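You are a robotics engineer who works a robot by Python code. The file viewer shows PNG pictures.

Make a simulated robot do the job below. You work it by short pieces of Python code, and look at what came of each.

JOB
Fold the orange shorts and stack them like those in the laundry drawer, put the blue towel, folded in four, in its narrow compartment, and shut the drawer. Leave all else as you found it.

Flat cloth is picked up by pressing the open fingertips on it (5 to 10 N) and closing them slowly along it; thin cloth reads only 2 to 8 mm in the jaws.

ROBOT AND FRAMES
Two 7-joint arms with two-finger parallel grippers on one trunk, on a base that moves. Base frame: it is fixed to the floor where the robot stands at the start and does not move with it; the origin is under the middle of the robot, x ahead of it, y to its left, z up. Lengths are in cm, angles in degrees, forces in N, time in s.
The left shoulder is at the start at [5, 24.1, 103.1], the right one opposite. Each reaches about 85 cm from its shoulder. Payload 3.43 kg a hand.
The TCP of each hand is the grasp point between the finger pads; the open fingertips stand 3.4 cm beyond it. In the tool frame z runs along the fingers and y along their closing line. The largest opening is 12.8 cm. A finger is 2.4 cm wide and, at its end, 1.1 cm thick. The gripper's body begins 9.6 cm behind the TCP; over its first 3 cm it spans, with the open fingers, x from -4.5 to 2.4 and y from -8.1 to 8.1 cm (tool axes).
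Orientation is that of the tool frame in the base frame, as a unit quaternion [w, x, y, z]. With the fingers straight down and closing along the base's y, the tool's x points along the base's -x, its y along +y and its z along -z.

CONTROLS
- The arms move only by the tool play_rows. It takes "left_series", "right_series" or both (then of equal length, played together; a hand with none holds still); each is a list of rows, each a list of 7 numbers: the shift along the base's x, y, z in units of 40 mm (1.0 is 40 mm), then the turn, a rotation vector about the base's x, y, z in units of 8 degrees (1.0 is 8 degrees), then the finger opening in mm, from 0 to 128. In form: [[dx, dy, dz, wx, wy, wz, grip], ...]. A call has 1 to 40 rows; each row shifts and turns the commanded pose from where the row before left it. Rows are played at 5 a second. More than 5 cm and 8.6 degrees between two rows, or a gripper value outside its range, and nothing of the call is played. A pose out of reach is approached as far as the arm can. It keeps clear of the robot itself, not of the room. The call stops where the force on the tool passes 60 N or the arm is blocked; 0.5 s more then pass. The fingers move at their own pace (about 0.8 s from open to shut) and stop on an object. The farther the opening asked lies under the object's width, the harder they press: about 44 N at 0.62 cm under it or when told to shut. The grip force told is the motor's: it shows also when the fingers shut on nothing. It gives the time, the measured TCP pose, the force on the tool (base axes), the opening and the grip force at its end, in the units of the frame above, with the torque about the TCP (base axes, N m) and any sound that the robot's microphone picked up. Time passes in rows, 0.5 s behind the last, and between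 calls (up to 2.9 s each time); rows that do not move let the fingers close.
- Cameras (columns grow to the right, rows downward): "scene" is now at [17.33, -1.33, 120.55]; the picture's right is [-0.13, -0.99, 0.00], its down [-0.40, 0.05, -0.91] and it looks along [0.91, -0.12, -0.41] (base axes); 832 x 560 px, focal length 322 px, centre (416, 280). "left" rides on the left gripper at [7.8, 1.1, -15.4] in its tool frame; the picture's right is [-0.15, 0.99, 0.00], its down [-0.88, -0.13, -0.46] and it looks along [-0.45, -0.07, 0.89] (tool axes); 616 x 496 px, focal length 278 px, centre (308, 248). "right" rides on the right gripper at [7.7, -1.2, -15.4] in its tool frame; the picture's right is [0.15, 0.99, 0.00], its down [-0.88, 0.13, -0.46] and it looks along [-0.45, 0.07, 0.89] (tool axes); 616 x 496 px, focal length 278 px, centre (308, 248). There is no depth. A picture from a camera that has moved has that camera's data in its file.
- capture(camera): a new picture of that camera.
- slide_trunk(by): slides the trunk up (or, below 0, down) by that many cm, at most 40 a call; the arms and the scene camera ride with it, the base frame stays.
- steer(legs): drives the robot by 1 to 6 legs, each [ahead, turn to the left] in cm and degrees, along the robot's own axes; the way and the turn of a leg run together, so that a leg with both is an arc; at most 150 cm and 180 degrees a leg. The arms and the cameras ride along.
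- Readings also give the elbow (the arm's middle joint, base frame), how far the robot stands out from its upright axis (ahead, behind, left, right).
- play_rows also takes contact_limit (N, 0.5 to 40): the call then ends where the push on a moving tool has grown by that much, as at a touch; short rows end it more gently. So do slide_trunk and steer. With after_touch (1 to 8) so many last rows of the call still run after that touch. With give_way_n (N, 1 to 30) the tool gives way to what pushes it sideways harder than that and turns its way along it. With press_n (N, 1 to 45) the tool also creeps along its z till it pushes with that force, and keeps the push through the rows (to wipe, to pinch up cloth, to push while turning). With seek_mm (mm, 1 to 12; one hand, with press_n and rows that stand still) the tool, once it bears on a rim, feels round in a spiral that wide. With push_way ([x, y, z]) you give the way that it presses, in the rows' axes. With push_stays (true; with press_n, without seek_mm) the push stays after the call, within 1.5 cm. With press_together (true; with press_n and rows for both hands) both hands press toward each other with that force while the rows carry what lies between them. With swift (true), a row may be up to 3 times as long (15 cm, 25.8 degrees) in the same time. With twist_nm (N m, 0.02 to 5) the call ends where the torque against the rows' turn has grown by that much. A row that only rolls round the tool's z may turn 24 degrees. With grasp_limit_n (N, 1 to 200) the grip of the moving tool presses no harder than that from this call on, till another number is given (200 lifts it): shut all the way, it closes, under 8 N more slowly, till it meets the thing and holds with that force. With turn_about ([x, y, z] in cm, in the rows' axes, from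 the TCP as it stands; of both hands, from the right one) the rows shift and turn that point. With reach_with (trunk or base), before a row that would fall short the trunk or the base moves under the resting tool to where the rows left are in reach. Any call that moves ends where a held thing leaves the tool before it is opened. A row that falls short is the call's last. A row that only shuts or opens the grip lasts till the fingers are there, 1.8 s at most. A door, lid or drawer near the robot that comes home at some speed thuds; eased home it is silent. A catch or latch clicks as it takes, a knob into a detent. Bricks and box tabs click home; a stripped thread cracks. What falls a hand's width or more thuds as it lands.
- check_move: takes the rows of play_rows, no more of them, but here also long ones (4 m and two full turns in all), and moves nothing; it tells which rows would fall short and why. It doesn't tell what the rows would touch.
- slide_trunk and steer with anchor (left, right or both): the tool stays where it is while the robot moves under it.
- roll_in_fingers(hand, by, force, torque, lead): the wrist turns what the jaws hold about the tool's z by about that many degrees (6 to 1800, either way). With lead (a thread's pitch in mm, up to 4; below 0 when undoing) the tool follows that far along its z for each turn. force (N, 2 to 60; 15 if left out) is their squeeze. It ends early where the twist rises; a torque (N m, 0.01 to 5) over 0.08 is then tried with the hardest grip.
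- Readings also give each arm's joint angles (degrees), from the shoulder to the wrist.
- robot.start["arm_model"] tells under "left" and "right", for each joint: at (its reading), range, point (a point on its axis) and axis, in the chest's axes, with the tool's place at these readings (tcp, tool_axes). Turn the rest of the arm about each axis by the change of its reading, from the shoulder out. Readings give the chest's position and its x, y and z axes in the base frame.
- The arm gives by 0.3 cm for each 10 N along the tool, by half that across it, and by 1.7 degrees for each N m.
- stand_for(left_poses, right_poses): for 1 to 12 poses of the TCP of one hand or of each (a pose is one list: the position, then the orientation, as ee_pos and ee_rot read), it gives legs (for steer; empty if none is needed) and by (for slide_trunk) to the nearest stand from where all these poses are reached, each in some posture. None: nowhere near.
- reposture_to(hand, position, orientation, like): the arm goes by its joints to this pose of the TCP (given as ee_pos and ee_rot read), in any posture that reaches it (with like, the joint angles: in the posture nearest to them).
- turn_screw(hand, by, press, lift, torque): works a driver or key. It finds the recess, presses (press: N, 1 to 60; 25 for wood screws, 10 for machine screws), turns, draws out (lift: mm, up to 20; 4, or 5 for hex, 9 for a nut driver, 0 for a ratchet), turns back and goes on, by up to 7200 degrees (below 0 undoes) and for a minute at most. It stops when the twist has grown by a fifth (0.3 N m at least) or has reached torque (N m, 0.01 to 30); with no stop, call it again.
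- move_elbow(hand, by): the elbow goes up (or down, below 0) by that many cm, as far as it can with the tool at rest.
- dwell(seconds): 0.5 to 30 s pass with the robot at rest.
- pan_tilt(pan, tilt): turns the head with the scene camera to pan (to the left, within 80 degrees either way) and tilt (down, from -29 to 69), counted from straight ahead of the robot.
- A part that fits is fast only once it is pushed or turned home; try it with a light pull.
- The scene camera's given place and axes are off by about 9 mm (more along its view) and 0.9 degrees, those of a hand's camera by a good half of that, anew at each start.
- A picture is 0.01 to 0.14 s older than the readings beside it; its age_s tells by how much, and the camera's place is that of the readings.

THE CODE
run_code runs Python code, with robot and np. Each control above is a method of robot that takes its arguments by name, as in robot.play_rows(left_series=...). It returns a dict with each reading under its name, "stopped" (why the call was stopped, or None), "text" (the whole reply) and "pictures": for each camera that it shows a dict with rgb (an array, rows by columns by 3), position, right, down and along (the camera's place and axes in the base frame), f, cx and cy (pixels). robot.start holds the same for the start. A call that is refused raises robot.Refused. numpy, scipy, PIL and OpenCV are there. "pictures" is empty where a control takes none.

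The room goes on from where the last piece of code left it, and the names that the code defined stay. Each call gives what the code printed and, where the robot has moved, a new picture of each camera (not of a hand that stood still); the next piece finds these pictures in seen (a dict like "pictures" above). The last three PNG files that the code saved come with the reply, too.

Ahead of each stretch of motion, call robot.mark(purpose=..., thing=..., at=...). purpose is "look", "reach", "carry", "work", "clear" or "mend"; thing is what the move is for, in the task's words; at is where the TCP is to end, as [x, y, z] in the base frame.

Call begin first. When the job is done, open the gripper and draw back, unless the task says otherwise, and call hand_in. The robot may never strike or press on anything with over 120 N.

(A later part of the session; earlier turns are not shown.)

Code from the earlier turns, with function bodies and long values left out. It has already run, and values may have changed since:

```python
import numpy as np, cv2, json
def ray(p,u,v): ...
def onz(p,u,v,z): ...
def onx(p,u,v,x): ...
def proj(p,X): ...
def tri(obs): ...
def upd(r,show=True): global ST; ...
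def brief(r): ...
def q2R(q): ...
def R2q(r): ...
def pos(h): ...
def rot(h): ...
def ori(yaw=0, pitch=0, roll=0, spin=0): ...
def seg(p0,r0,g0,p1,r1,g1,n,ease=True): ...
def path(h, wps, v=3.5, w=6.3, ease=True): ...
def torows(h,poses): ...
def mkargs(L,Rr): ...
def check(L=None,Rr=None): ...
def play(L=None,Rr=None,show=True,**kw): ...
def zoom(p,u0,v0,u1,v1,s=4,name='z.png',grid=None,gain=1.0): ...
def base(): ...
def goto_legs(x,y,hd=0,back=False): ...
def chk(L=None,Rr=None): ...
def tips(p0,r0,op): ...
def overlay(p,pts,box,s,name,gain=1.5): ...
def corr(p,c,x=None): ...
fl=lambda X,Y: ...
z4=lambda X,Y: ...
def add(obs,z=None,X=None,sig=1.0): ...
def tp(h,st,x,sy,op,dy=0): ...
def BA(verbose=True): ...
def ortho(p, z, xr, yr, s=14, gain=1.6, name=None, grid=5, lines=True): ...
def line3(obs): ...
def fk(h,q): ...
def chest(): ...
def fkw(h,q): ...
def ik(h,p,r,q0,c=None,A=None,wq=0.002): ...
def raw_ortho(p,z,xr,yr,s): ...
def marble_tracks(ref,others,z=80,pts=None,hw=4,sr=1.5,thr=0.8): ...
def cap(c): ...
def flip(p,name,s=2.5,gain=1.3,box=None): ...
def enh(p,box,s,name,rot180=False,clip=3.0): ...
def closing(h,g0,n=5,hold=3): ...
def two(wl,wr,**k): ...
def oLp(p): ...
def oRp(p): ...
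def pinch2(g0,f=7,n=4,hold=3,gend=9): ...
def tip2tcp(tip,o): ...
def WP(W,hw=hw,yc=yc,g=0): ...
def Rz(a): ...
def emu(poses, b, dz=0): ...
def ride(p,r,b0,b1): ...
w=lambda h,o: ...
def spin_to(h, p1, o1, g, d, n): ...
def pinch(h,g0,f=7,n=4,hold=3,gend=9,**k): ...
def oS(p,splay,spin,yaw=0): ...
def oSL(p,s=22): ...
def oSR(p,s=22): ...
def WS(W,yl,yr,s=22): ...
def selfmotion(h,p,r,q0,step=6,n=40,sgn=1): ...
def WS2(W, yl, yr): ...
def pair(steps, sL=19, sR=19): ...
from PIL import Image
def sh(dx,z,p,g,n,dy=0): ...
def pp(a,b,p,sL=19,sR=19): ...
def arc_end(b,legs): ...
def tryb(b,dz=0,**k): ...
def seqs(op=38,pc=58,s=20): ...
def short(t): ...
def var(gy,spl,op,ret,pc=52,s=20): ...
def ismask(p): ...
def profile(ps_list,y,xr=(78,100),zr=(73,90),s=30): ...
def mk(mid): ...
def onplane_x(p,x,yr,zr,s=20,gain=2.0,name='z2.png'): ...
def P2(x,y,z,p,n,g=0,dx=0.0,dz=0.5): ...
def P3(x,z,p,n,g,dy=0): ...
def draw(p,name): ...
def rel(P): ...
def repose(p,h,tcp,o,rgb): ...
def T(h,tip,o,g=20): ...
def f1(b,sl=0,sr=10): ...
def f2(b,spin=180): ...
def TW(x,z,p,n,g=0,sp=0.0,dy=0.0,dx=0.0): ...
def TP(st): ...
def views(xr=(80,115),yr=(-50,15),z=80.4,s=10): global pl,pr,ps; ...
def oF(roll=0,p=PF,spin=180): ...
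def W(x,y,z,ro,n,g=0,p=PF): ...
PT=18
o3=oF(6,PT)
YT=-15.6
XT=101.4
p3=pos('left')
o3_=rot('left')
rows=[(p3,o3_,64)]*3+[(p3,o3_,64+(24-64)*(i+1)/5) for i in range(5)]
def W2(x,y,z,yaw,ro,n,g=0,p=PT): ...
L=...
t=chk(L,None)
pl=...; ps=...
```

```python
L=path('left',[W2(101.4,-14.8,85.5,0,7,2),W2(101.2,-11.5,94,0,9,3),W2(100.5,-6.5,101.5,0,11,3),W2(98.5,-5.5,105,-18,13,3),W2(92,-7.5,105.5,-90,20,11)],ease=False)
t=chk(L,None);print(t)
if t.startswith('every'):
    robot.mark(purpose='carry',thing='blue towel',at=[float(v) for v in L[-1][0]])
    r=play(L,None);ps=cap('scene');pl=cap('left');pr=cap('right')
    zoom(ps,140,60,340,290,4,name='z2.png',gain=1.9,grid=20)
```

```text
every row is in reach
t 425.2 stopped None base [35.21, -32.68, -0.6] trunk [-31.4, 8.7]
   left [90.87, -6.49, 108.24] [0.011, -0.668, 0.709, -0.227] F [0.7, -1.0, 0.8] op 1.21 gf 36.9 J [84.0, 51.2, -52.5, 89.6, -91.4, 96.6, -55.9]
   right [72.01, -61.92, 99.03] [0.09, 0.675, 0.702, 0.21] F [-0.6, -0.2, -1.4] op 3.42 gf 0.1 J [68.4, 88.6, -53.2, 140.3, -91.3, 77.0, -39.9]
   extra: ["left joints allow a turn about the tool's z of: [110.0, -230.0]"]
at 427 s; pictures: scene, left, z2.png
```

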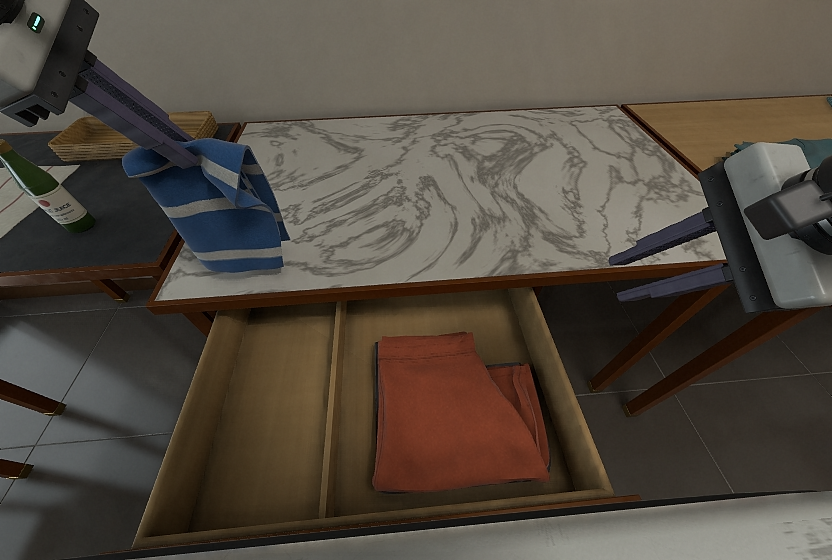

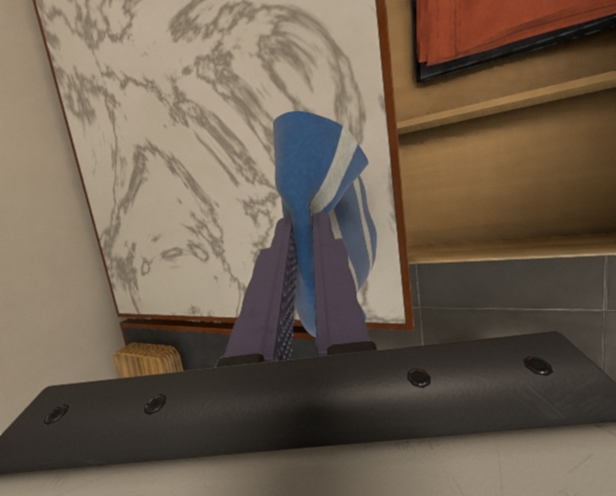

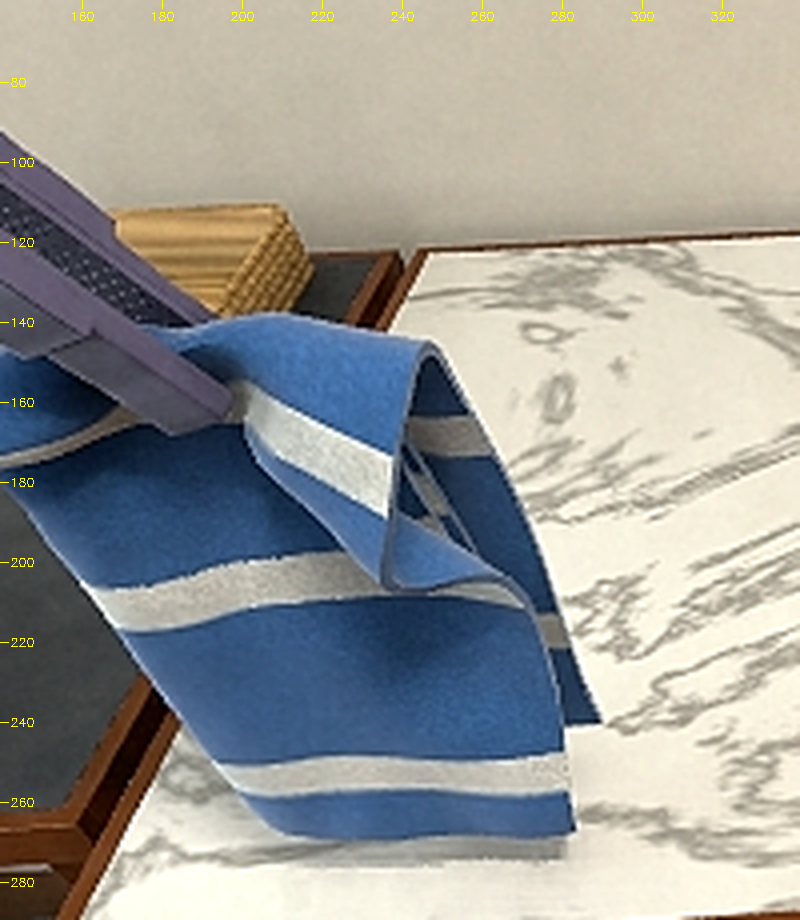

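```python
for x in (90,91,92,93,95): print(x,[np.round(onx(ps,u,v,x),1) for u,v in [(209,269),(283,267),(289,240)]])
zoom(pl,260,90,400,350,4,name='z1.png',gain=1.9,grid=10)
print([np.round(onz(pl,u,v,83),1) for u,v in [(376,252),(362,180),(362,295)]])
def TT(x,y,z,p,g=0,s=PT): 
    o=Rz(-90)*oF(p,s);return (tip2tcp((x,y,z),o),o,g)
place=[TT(81,-8.6,95,22),TT(81,-8.6,87,22),TT(70,-8.6,77,20),TT(61,-8.6,68.5,16),TT(61,-8.6,82,14),TT(52,-12,84,12),TT(46,-15,80,12),TT(47,-16,71,14),TT(68,-16,70.5,32),TT(87.6,-16,70.3,45),TT(75,-16,78,45)]
for bx in (24,21,18,15):
    print(bx,short(chk(emu(place,(bx,-32.5,-0.6)),None)))
```

```text
90 [array([90. , -0.8, 85.7]), array([ 90. , -13.1,  84.8]), array([ 90. , -16.2,  91.1])]
91 [array([91. ,  0.1, 84.6]), array([ 91. , -12.6,  83.7]), array([ 91. , -15.7,  90.2])]
92 [array([92. ,  0.9, 83.6]), array([ 92. , -12.1,  82.7]), array([ 92. , -15.3,  89.3])]
93 [array([93. ,  1.7, 82.6]), array([ 93. , -11.6,  81.6]), array([ 93. , -14.8,  88.4])]
95 [array([95. ,  3.4, 80.5]), array([ 95. , -10.6,  79.5]), array([ 95. , -14. ,  86.6])]
[array([91.1, -0.8, 83. ]), array([ 92. , -11.2,  83. ]), array([93.9,  5.7, 83. ])]
24 left: row 6, 7, 8, 9 (row 6: joint 4 at its end ; short by 4.5 cm and 1.0 degrees
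21 left: row 6, 7, 8 (row 6: joint 4 at its end ; short by 1.5 cm and 0.0 degrees
18 left: row 7, 8 (row 7: joint 4 at its end ; short by 5.6 cm and 0.0 degrees
15 left: row 7 (row 7: joint 4 at its end ; short by 0.9 cm and 0.0 degrees
at 427 s; pictures: scene, z1.png
```

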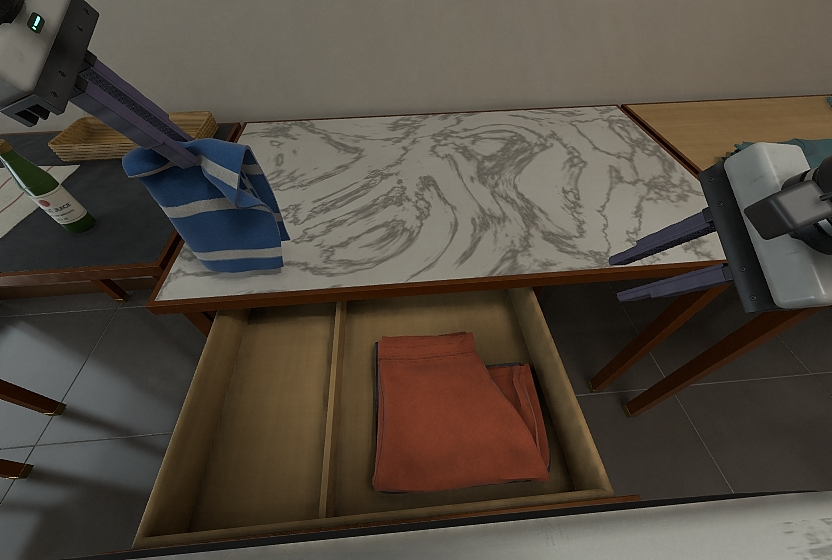

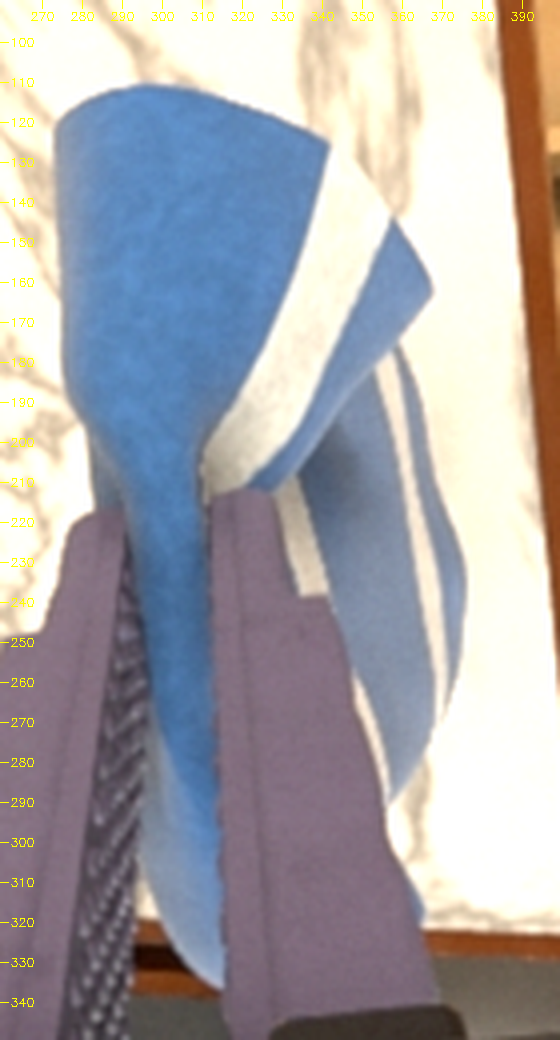

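```python
robot.mark(purpose='carry',thing='blue towel',at=[80.0,-9.0,92.0])
r=upd(robot.steer(legs=[[-21,0]]))
def T4(x,y,z,p,n,g=0,s=PT,yaw=0):
    o=Rz(-90+yaw)*oF(p,s);return (tip2tcp((x,y,z),o),o,g,n)
L=path('left',[T4(77,-9.3,100,21,4),T4(80.8,-10,93,22,4),T4(81.3,-10,90,22,2)],ease=False)
t=chk(L,None);print(t)
place=[TT(70,-10,77,20),TT(62.5,-10,68,16),TT(61,-10,82,10),TT(52,-12,83,6),TT(46.5,-15,80,5),TT(47,-16,71,10),TT(68,-16,70.5,32),TT(87.6,-16,70.3,45),TT(75,-16,78,45)]
print(short(chk(L+place,None)))
if t.startswith('every'):
    r=play(L,None);ps=cap('scene');pl=cap('left');pr=cap('right')
    zoom(ps,200,150,400,330,5,name='z2.png',gain=2.2,grid=20)
```

```text
t 428.6 stopped None base [14.3, -32.48, -1.0] trunk [-31.4, 8.7]
   left [70.12, -6.55, 108.23] [0.011, -0.667, 0.71, -0.227] F [-0.4, 0.5, 1.0] op 1.21 gf 36.4 J [84.0, 51.2, -52.5, 89.6, -91.5, 96.6, -55.7]
   right [50.9, -61.88, 99.03] [0.091, 0.677, 0.699, 0.209] F [0.8, 0.0, 0.3] op 3.42 gf 0.0 J [68.4, 88.6, -53.2, 140.3, -91.3, 77.0, -39.9]
every row is in reach
OK
t 432.3 stopped None base [14.67, -32.55, -0.8] trunk [-31.4, 8.7]
   left [80.09, -8.94, 92.9] [0.024, -0.665, 0.706, -0.24] F [0.6, -2.2, 0.3] op 1.2 gf 36.8 J [72.4, 39.5, -59.3, 70.3, -102.5, 76.0, -67.6]
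   right [50.85, -61.87, 99.03] [0.091, 0.677, 0.699, 0.209] F [-0.1, -0.5, -0.4] op 3.42 gf 0.0 J [68.4, 88.6, -53.2, 140.3, -91.3, 77.0, -39.9]
   extra: ["left joints allow a turn about the tool's z of: [100.0, -240.0]"]
at 434 s; pictures: scene, right, left, z2.png
```

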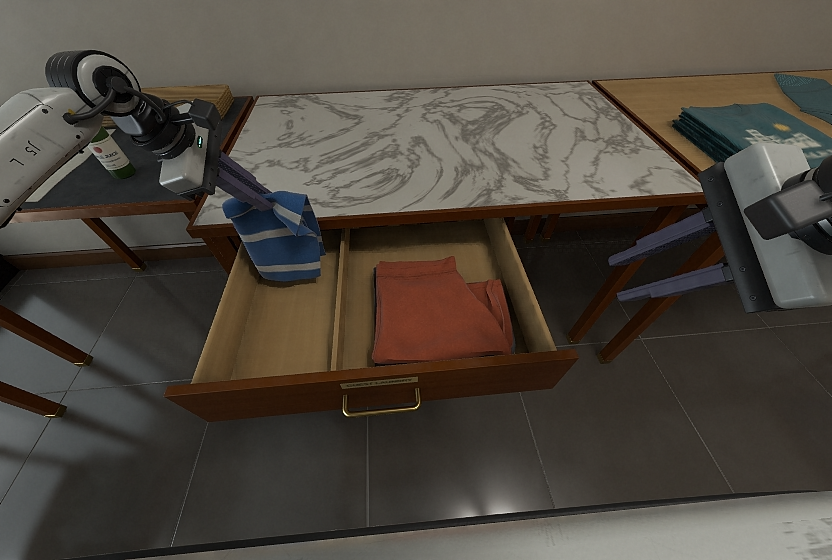

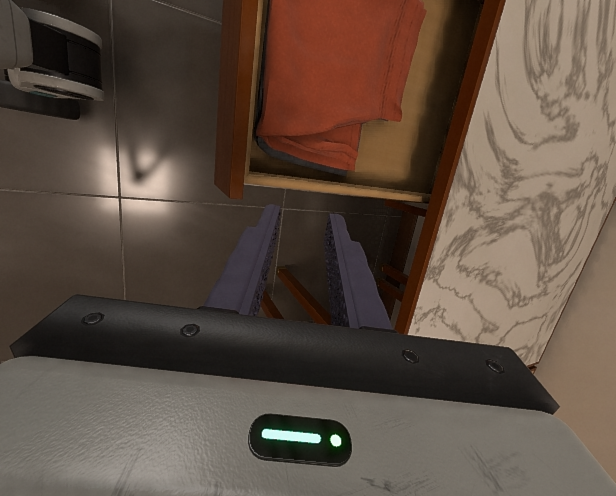

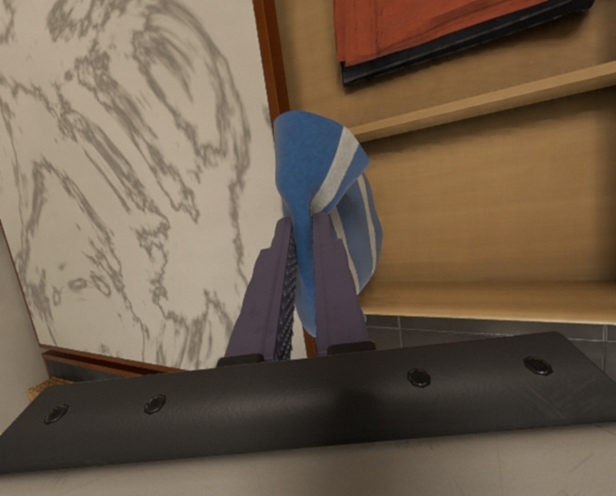

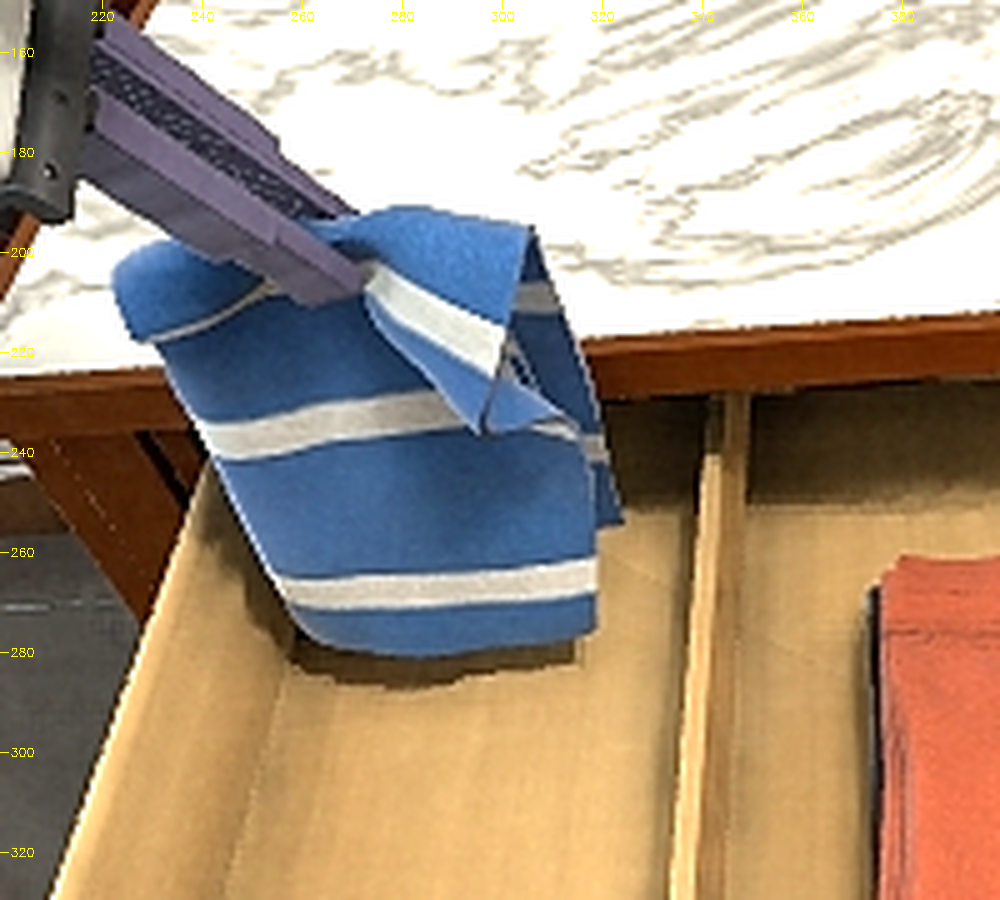

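```python
L=path('left',[T4(81.0,-11,87.6,22,2),T4(78.0,-10.8,84.4,22,3),T4(71,-10.0,77,22,4),T4(65,-9.3,71,22,4)],ease=False)
t=chk(L,None);print(t)
if t.startswith('every'):
    robot.mark(purpose='carry',thing='blue towel',at=[float(v) for v in L[-1][0]])
    r=play(L,None);ps=cap('scene');pl=cap('left')
    zoom(ps,190,220,370,390,6,name='z2.png',gain=2.2,grid=20);ortho(pl,66,(50,92),(-24,8),s=20,gain=1.9,name='z1.png')
```

```text
every row is in reach
t 437.8 stopped None base [14.67, -32.55, -0.8] trunk [-31.4, 8.7]
   left [63.84, -8.28, 74.08] [0.025, -0.663, 0.708, -0.242] F [0.2, -1.7, 1.7] op 1.2 gf 36.8 J [41.5, 59.8, -64.7, 103.1, -117.0, 49.8, -51.7]
   right [50.85, -61.88, 99.02] [0.091, 0.677, 0.699, 0.209] F [-0.2, -0.2, -0.2] op 3.42 gf 0.1 J [68.4, 88.6, -53.2, 140.3, -91.3, 77.0, -39.9]
   extra: ["left joints allow a turn about the tool's z of: [130.0, -280.0]"]
at 438 s; pictures: scene, left, z2.png, z1.png
```

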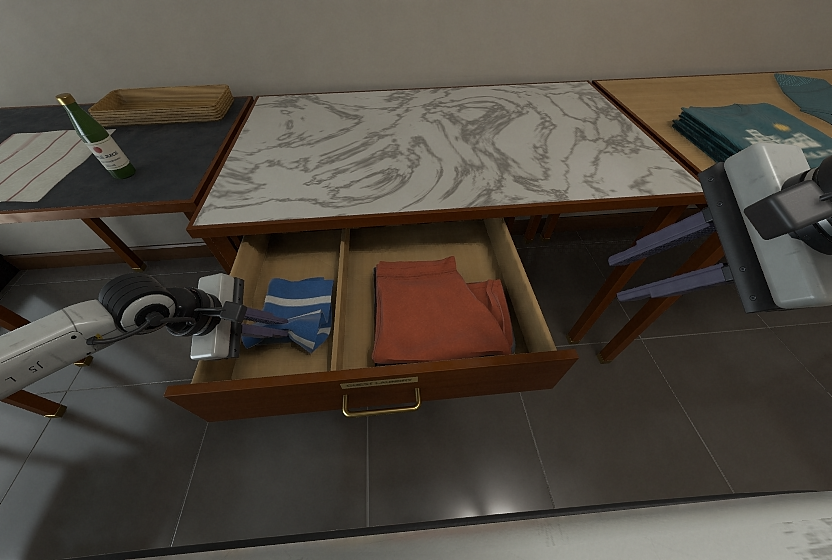

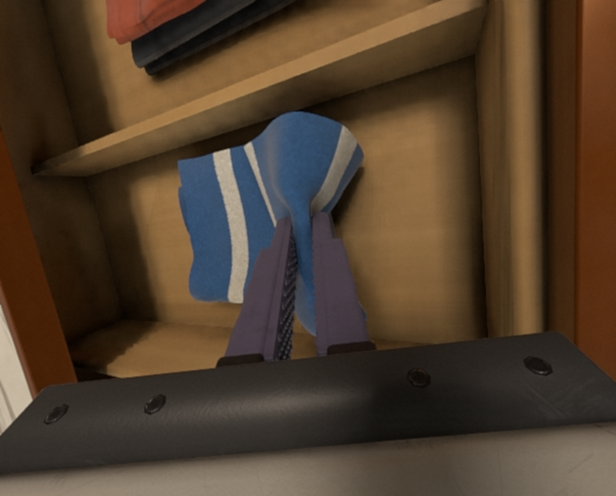

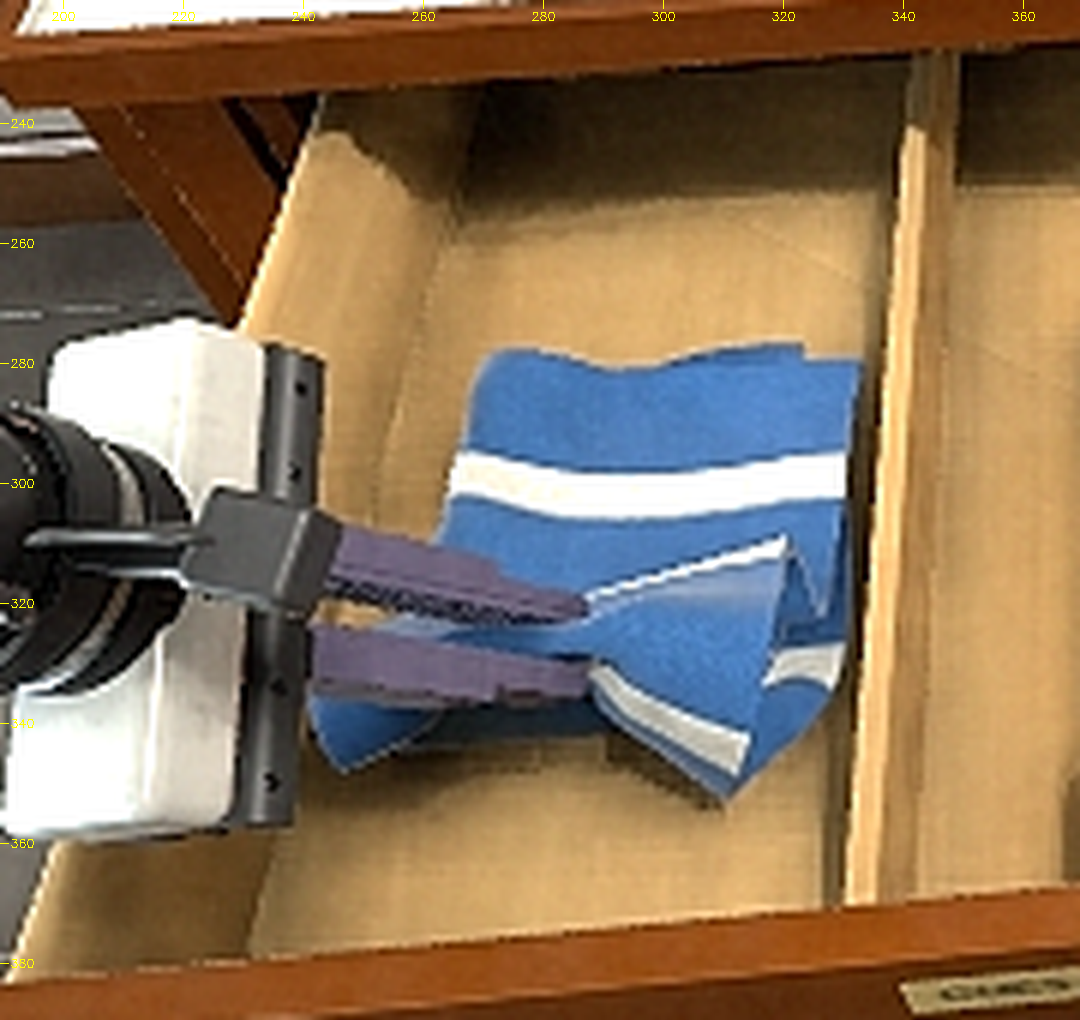

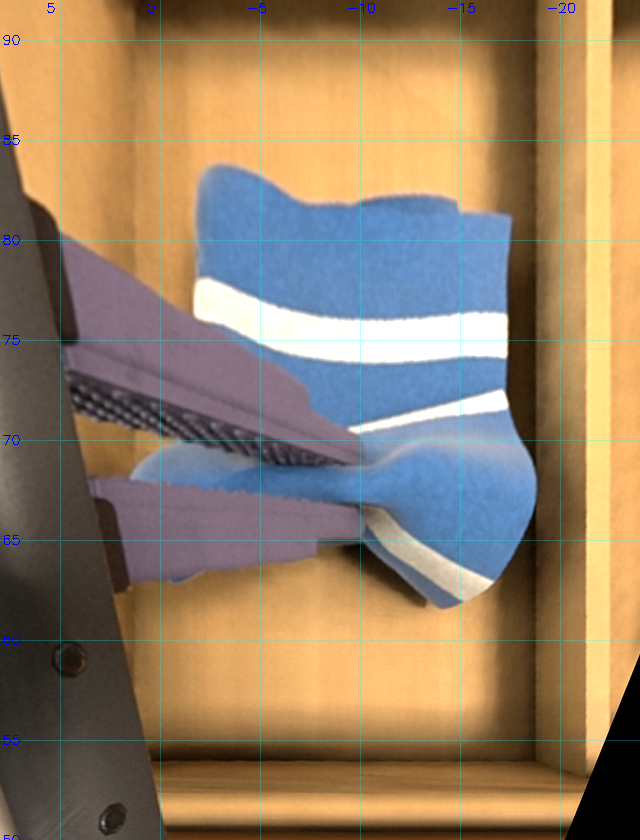

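```python
L=path('left',[T4(63.6,-9.1,69.7,16,2),T4(62.2,-8.9,68.3,11,2)],ease=False)
L2=path('left',[T4(63.6,-9.1,69.7,16,2),T4(62.2,-8.9,68.3,11,2),T4(61.8,-8.9,68.4,9,2,g=32),T4(60.4,-8.9,68.9,6,2,g=32),T4(60,-8.6,73,6,2,g=34),T4(58,-9.5,84,6,3,g=30)],ease=False)
t=chk(L2,None);print(t)
if t.startswith('every'):
    robot.mark(purpose='carry',thing='blue towel',at=[float(v) for v in L[-1][0]])
    r=play(L2[:4],None)
    robot.mark(purpose='clear',thing='blue towel',at=[float(v) for v in L2[-1][0]])
    r=play(L2[4:],None);ps=cap('scene');pl=cap('left')
    zoom(ps,190,220,370,390,6,name='z2.png',gain=2.2,grid=20);ortho(pl,66,(50,92),(-24,8),s=20,gain=1.9,name='z1.png')
```

```text
every row is in reach
t 439.1 stopped None base [14.67, -32.55, -0.8] trunk [-31.4, 8.7]
   left [61.54, -7.85, 71.5] [-0.042, -0.683, 0.707, -0.177] F [0.6, -1.3, 0.6] op 1.18 gf 36.8 J [42.9, 57.0, -65.9, 97.2, -107.8, 57.1, -56.4]
   right [50.85, -61.88, 99.02] [0.091, 0.677, 0.699, 0.209] F [-0.1, -0.4, -0.3] op 3.42 gf 0.1 J [68.4, 88.6, -53.2, 140.3, -91.3, 77.0, -39.9]
   extra: ["left joints allow a turn about the tool's z of: [120.0, -270.0]"]
t 441.6 stopped None base [14.67, -32.55, -0.8] trunk [-31.4, 8.7]
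   left [57.65, -8.44, 87.18] [-0.073, -0.695, 0.7, -0.147] F [0.1, -1.5, 0.3] op 2.99 gf 0.1 J [55.2, 65.5, -57.6, 114.7, -94.1, 78.7, -45.3]
   right [50.85, -61.87, 99.03] [0.091, 0.677, 0.699, 0.209] F [-0.2, -0.5, -0.3] op 3.42 gf 0.0 J [68.4, 88.6, -53.2, 140.3, -91.3, 77.0, -39.9]
   extra: ["left joints allow a turn about the tool's z of: [120.0, -210.0]"]
at 442 s; pictures: scene, left, z2.png, z1.png
```

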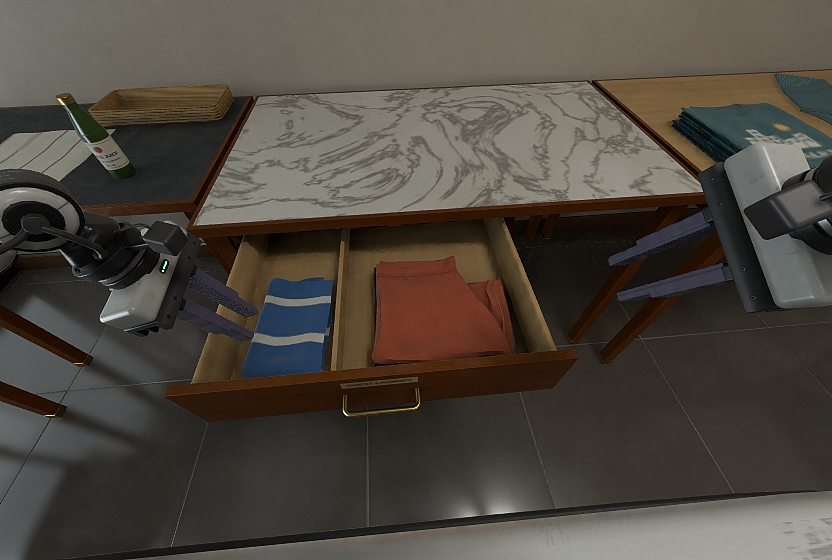

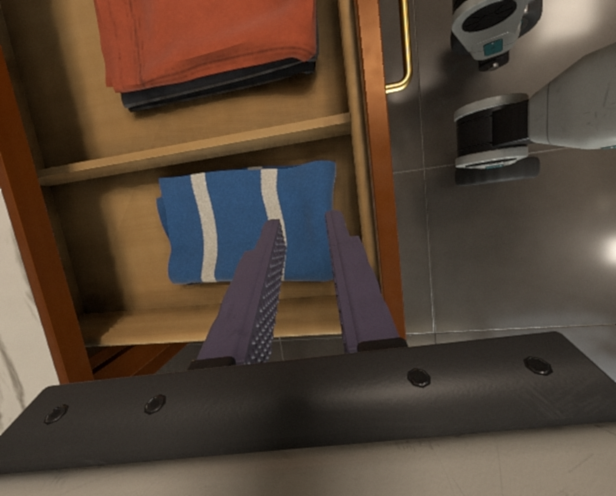

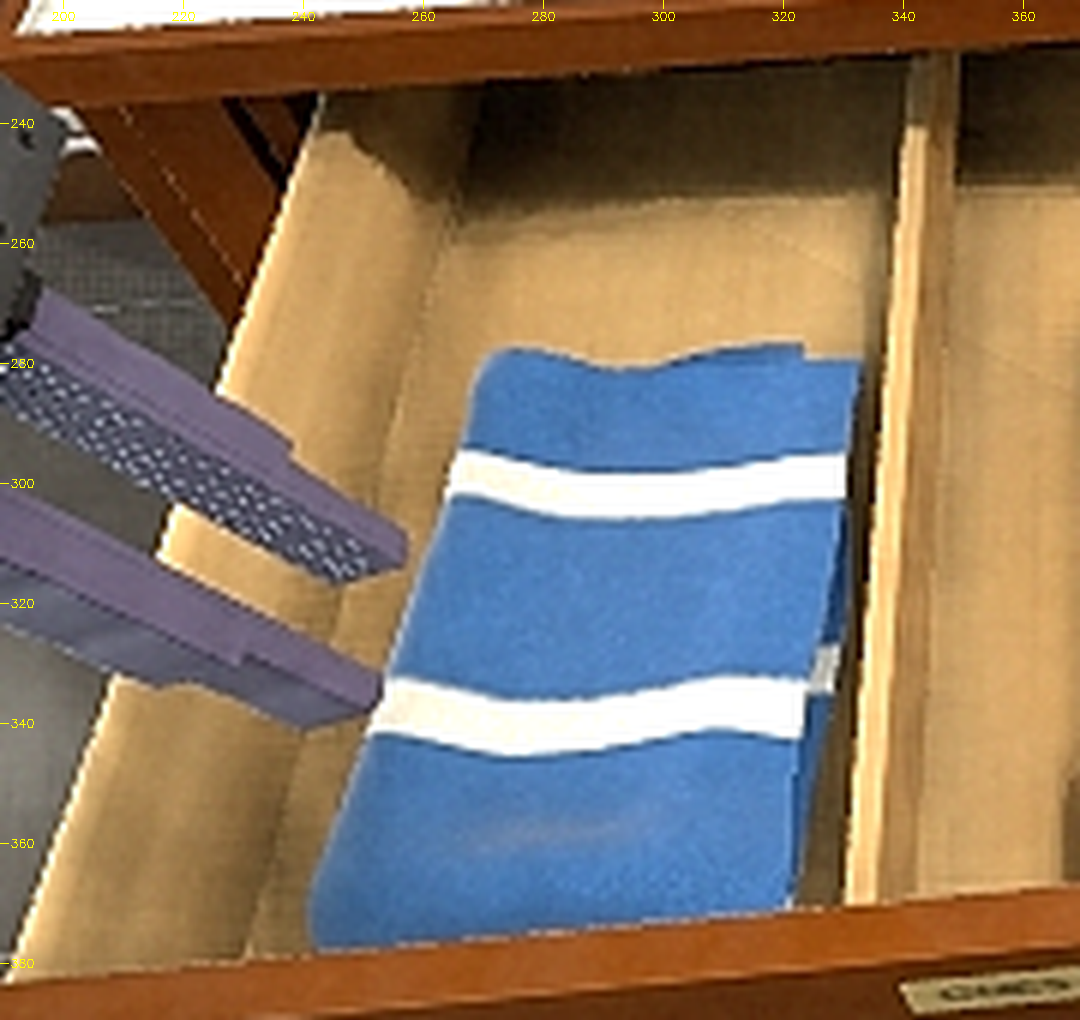

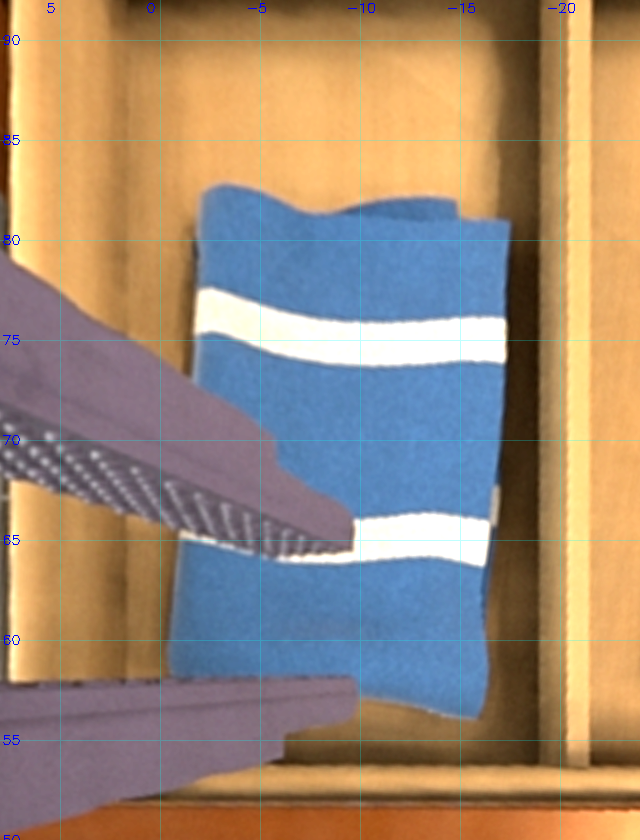

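```python
st=[T4(51,-12.5,82.5,4,2,g=16),T4(46.8,-15,78.5,5,2,g=0),T4(46.9,-16,72.5,10,2,g=0),T4(48.7,-16,70.5,15,2,g=0)]
L=path('left',st,ease=False)
pushp=[TT(67,-16,70.4,32),TT(84,-16,70.3,45),TT(87.6,-16,70.3,45)]
t=chk(L+pushp,None);print(t)
if t.startswith('every'):
    robot.mark(purpose='reach',thing='laundry drawer',at=[float(v) for v in L[-1][0]])
    r=play(L,None)
    if not r['stopped']:
        L=path('left',[T4(50.5,-16,70.5,17,2),T4(67,-16,70.4,32,8),T4(81,-16,70.3,43,7),T4(84.5,-16,70.3,45,3)],ease=False)
        t=chk(L,None);print(t)
        if t.startswith('every'):
            robot.mark(purpose='work',thing='laundry drawer',at=[float(v) for v in TT(87,-16,70.3,45)[0]])
            r=play(L,None)
```

```text
every row is in reach
t 443.6 stopped None base [14.67, -32.55, -0.8] trunk [-31.4, 8.7]
   left [47.86, -14.93, 73.59] [-0.02, -0.676, 0.709, -0.201] F [-1.3, -1.7, 0.7] op 0.0 gf 33.9 J [33.6, 65.1, -72.4, 130.6, -136.7, 56.6, -23.3]
   right [50.85, -61.88, 99.03] [0.091, 0.677, 0.699, 0.209] F [0.1, -0.5, 0.2] op 3.42 gf 0.2 J [68.5, 88.6, -53.2, 140.3, -91.3, 77.0, -39.9]
   extra: ["left joints allow a turn about the tool's z of: [160.0, -260.0]"]
every row is in reach
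t 448.0 stopped None base [14.67, -32.56, -0.8] trunk [-31.4, 8.7]
   left [81.76, -15.03, 72.28] [0.16, -0.605, 0.689, -0.365] F [-10.2, -1.2, -1.3] op 0.0 gf 34.2 J [50.8, 33.6, -71.8, 67.6, -132.2, 27.6, -53.8]
   right [50.82, -61.89, 99.04] [0.092, 0.677, 0.699, 0.21] F [0.7, -0.6, -0.5] op 3.42 gf 0.1 J [68.5, 88.6, -53.2, 140.3, -91.3, 77.0, -39.9]
   extra: ["left joints allow a turn about the tool's z of: [190.0, -290.0]"]
at 448 s; pictures: scene, left
```

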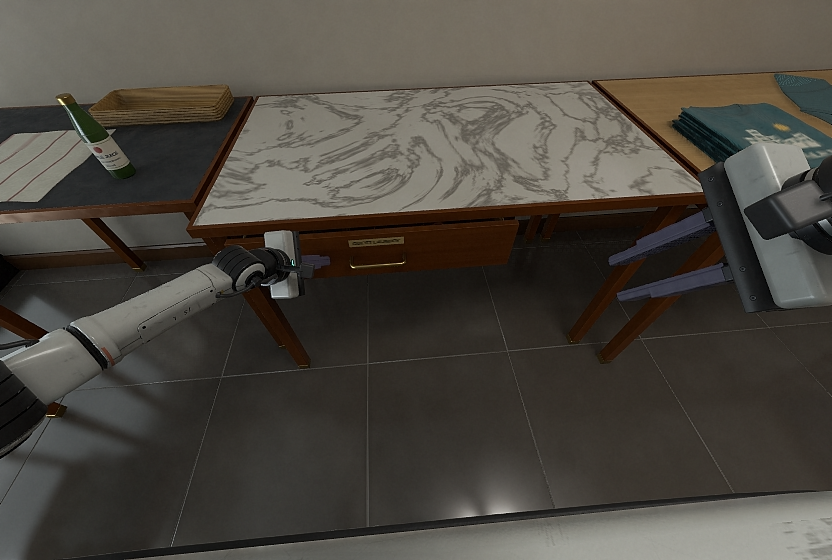

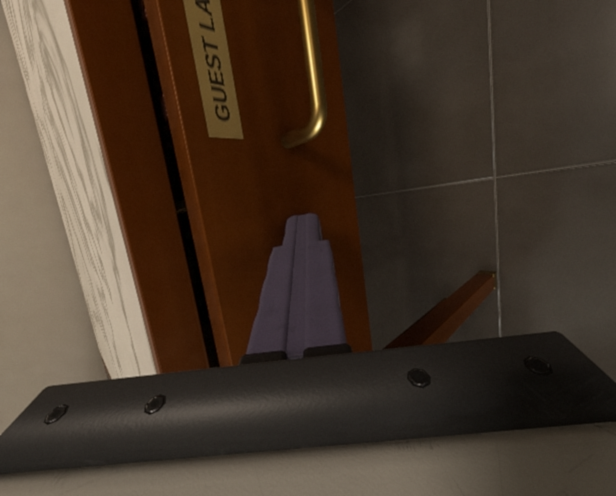

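```python
p0=pos('left');o0=rot('left')
L=[(p0+[0.45*(i+1),0,0],o0,0) for i in range(10)]
t=chk(L,None);print(t)
if t.startswith('every'):
    r=play(L,None,contact_limit=14)
    print([l for l in r['text'].split('\n') if 'heard' in l or 'stopped' in l])
    ps=cap('scene');pl=cap('left')
    overlay(pl,[[84.6,y,69.8] for y in (-23,-26,-29.2,-32,-35)],(150,0,460,280),3,'z1.png')
```

```text
every row is in reach
t 450.4 stopped stopped in row 10 (left hand): the force on the tool changed by as much as was asked; the commanded pose now lies on the row's line, as far along as the tool got base [14.69, -32.55, -0.8] trunk [-31.4, 8.7]
   left [84.88, -15.05, 72.29] [0.159, -0.606, 0.689, -0.364] F [-7.7, -0.2, 4.1] op 0.0 gf 34.3 J [55.0, 28.4, -74.1, 56.2, -120.6, 25.3, -64.7]
   right [50.81, -61.88, 99.04] [0.092, 0.677, 0.699, 0.21] F [0.5, -0.5, -0.1] op 3.42 gf 0.0 J [68.4, 88.6, -53.2, 140.3, -91.3, 77.0, -39.9]
   extra: ["left joints allow a turn about the tool's z of: [200.0, -290.0]", 'heard: click', "stopped in row 10 (left hand): the force on the tool changed by as much as was asked; the commanded pose now lies on the row's line, as far along as the tool got"]
['heard: click', "stopped in row 10 (left hand): the force on the tool changed by as much as was asked; the commanded pose now lies on the row's line, as far along as the tool got"]
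at 450 s; pictures: scene, left, z1.png
```

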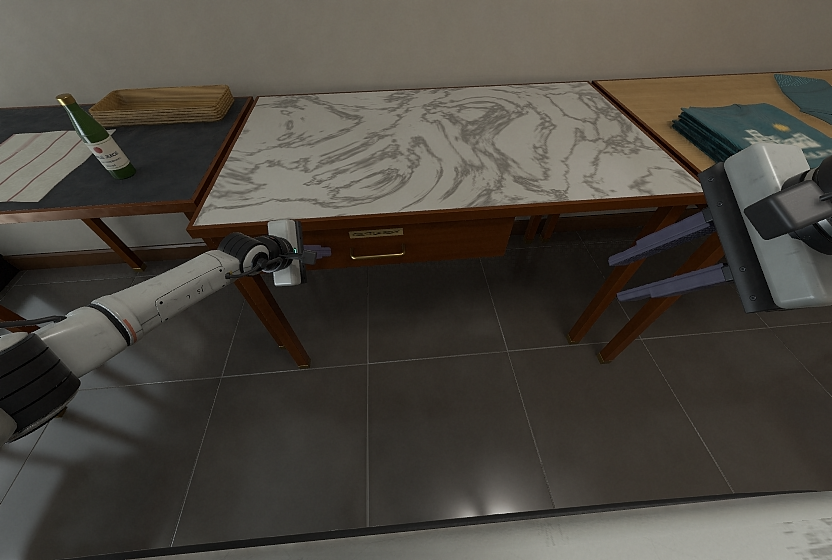

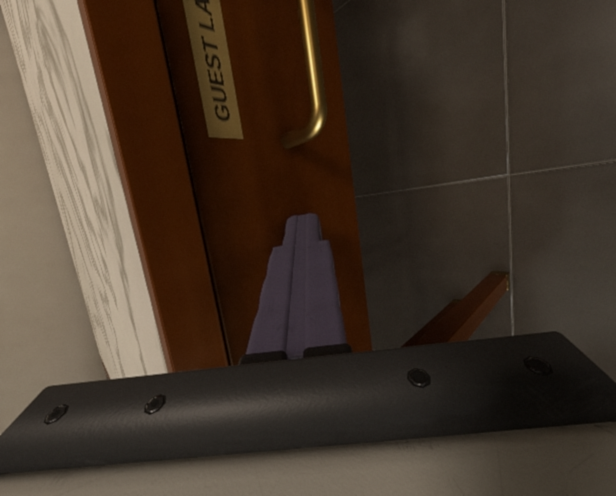

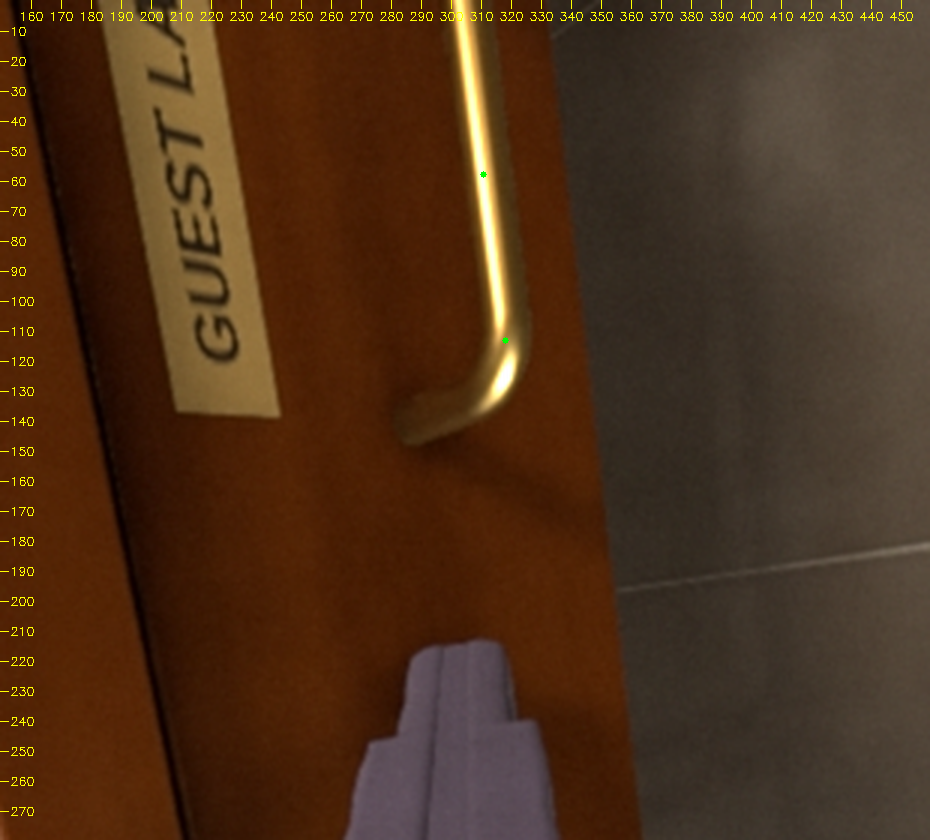

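```python
L=path('left',[T4(82,-15.5,73,44,2,g=5),T4(66,-8,88,32,7,g=60)],ease=False)
t=chk(L,None);print(t)
if t.startswith('every'):
    robot.mark(purpose='clear',thing='laundry drawer',at=[float(v) for v in L[-1][0]])
    r=play(L,None)
    ps=cap('scene');pl=cap('left')
    overlay(ps,[[84.6,y,69.8] for y in (-23,-29.2,-35)],(180,190,560,300),3,'z1.png',gain=2.0)
    Image.fromarray(robot.start['pictures']['scene']['rgb']).save('z2.png')
```

```text
every row is in reach
t 452.6 stopped None base [14.67, -32.55, -0.8] trunk [-31.4, 8.7]
   left [64.35, -6.97, 90.63] [0.085, -0.639, 0.704, -0.298] F [-0.3, -2.1, 0.1] op 5.98 gf 0.1 J [57.7, 73.0, -62.5, 120.0, -109.3, 56.4, -47.1]
   right [50.86, -61.88, 99.02] [0.091, 0.678, 0.699, 0.209] F [0.3, -0.7, -0.1] op 3.42 gf 0.0 J [68.4, 88.6, -53.2, 140.3, -91.3, 77.0, -39.9]
   extra: ["left joints allow a turn about the tool's z of: [120.0, -220.0]"]
at 453 s; pictures: scene, left, z1.png, z2.png
```

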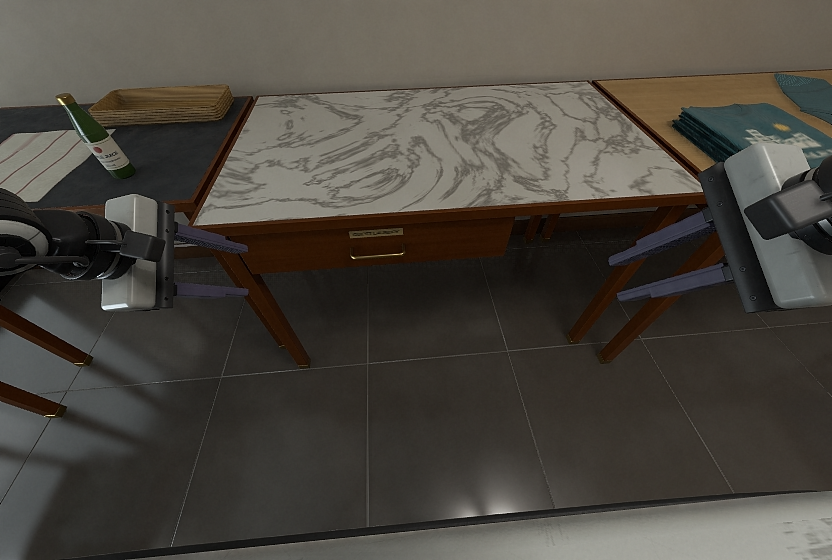

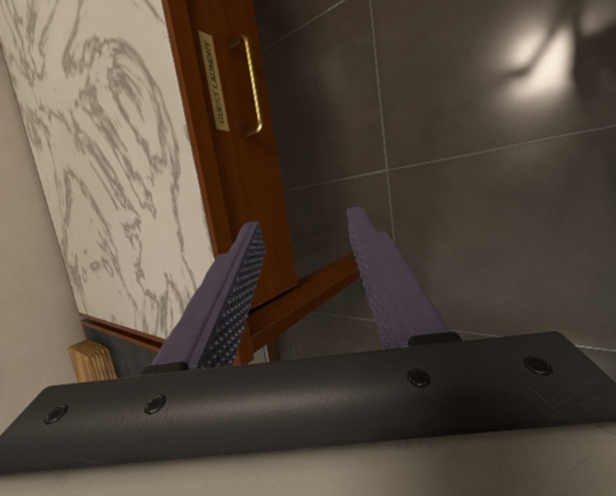

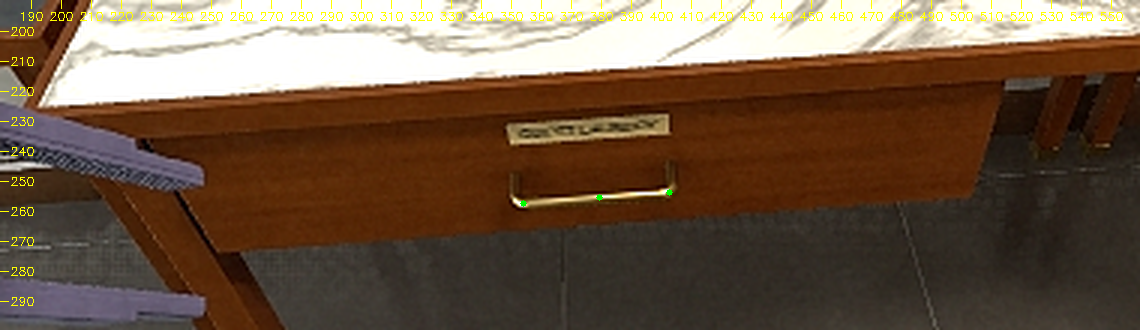

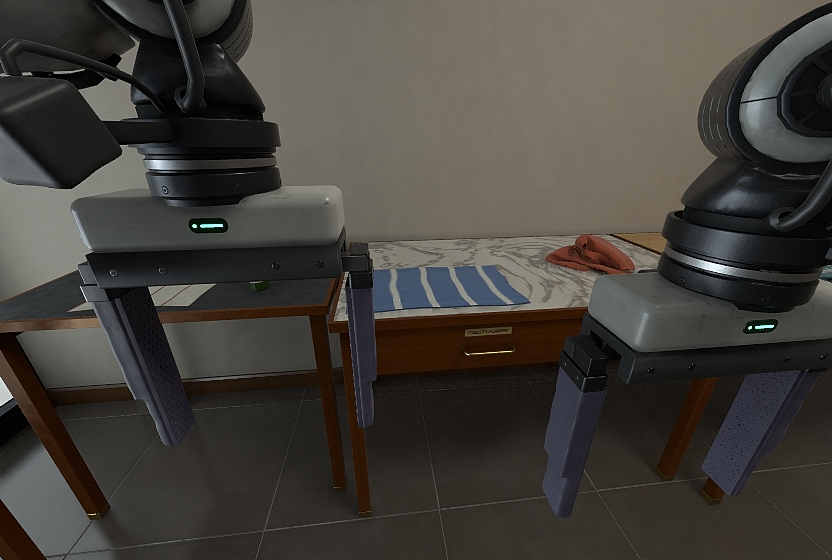

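Request:
hand_in()

```text
Handed in.
```

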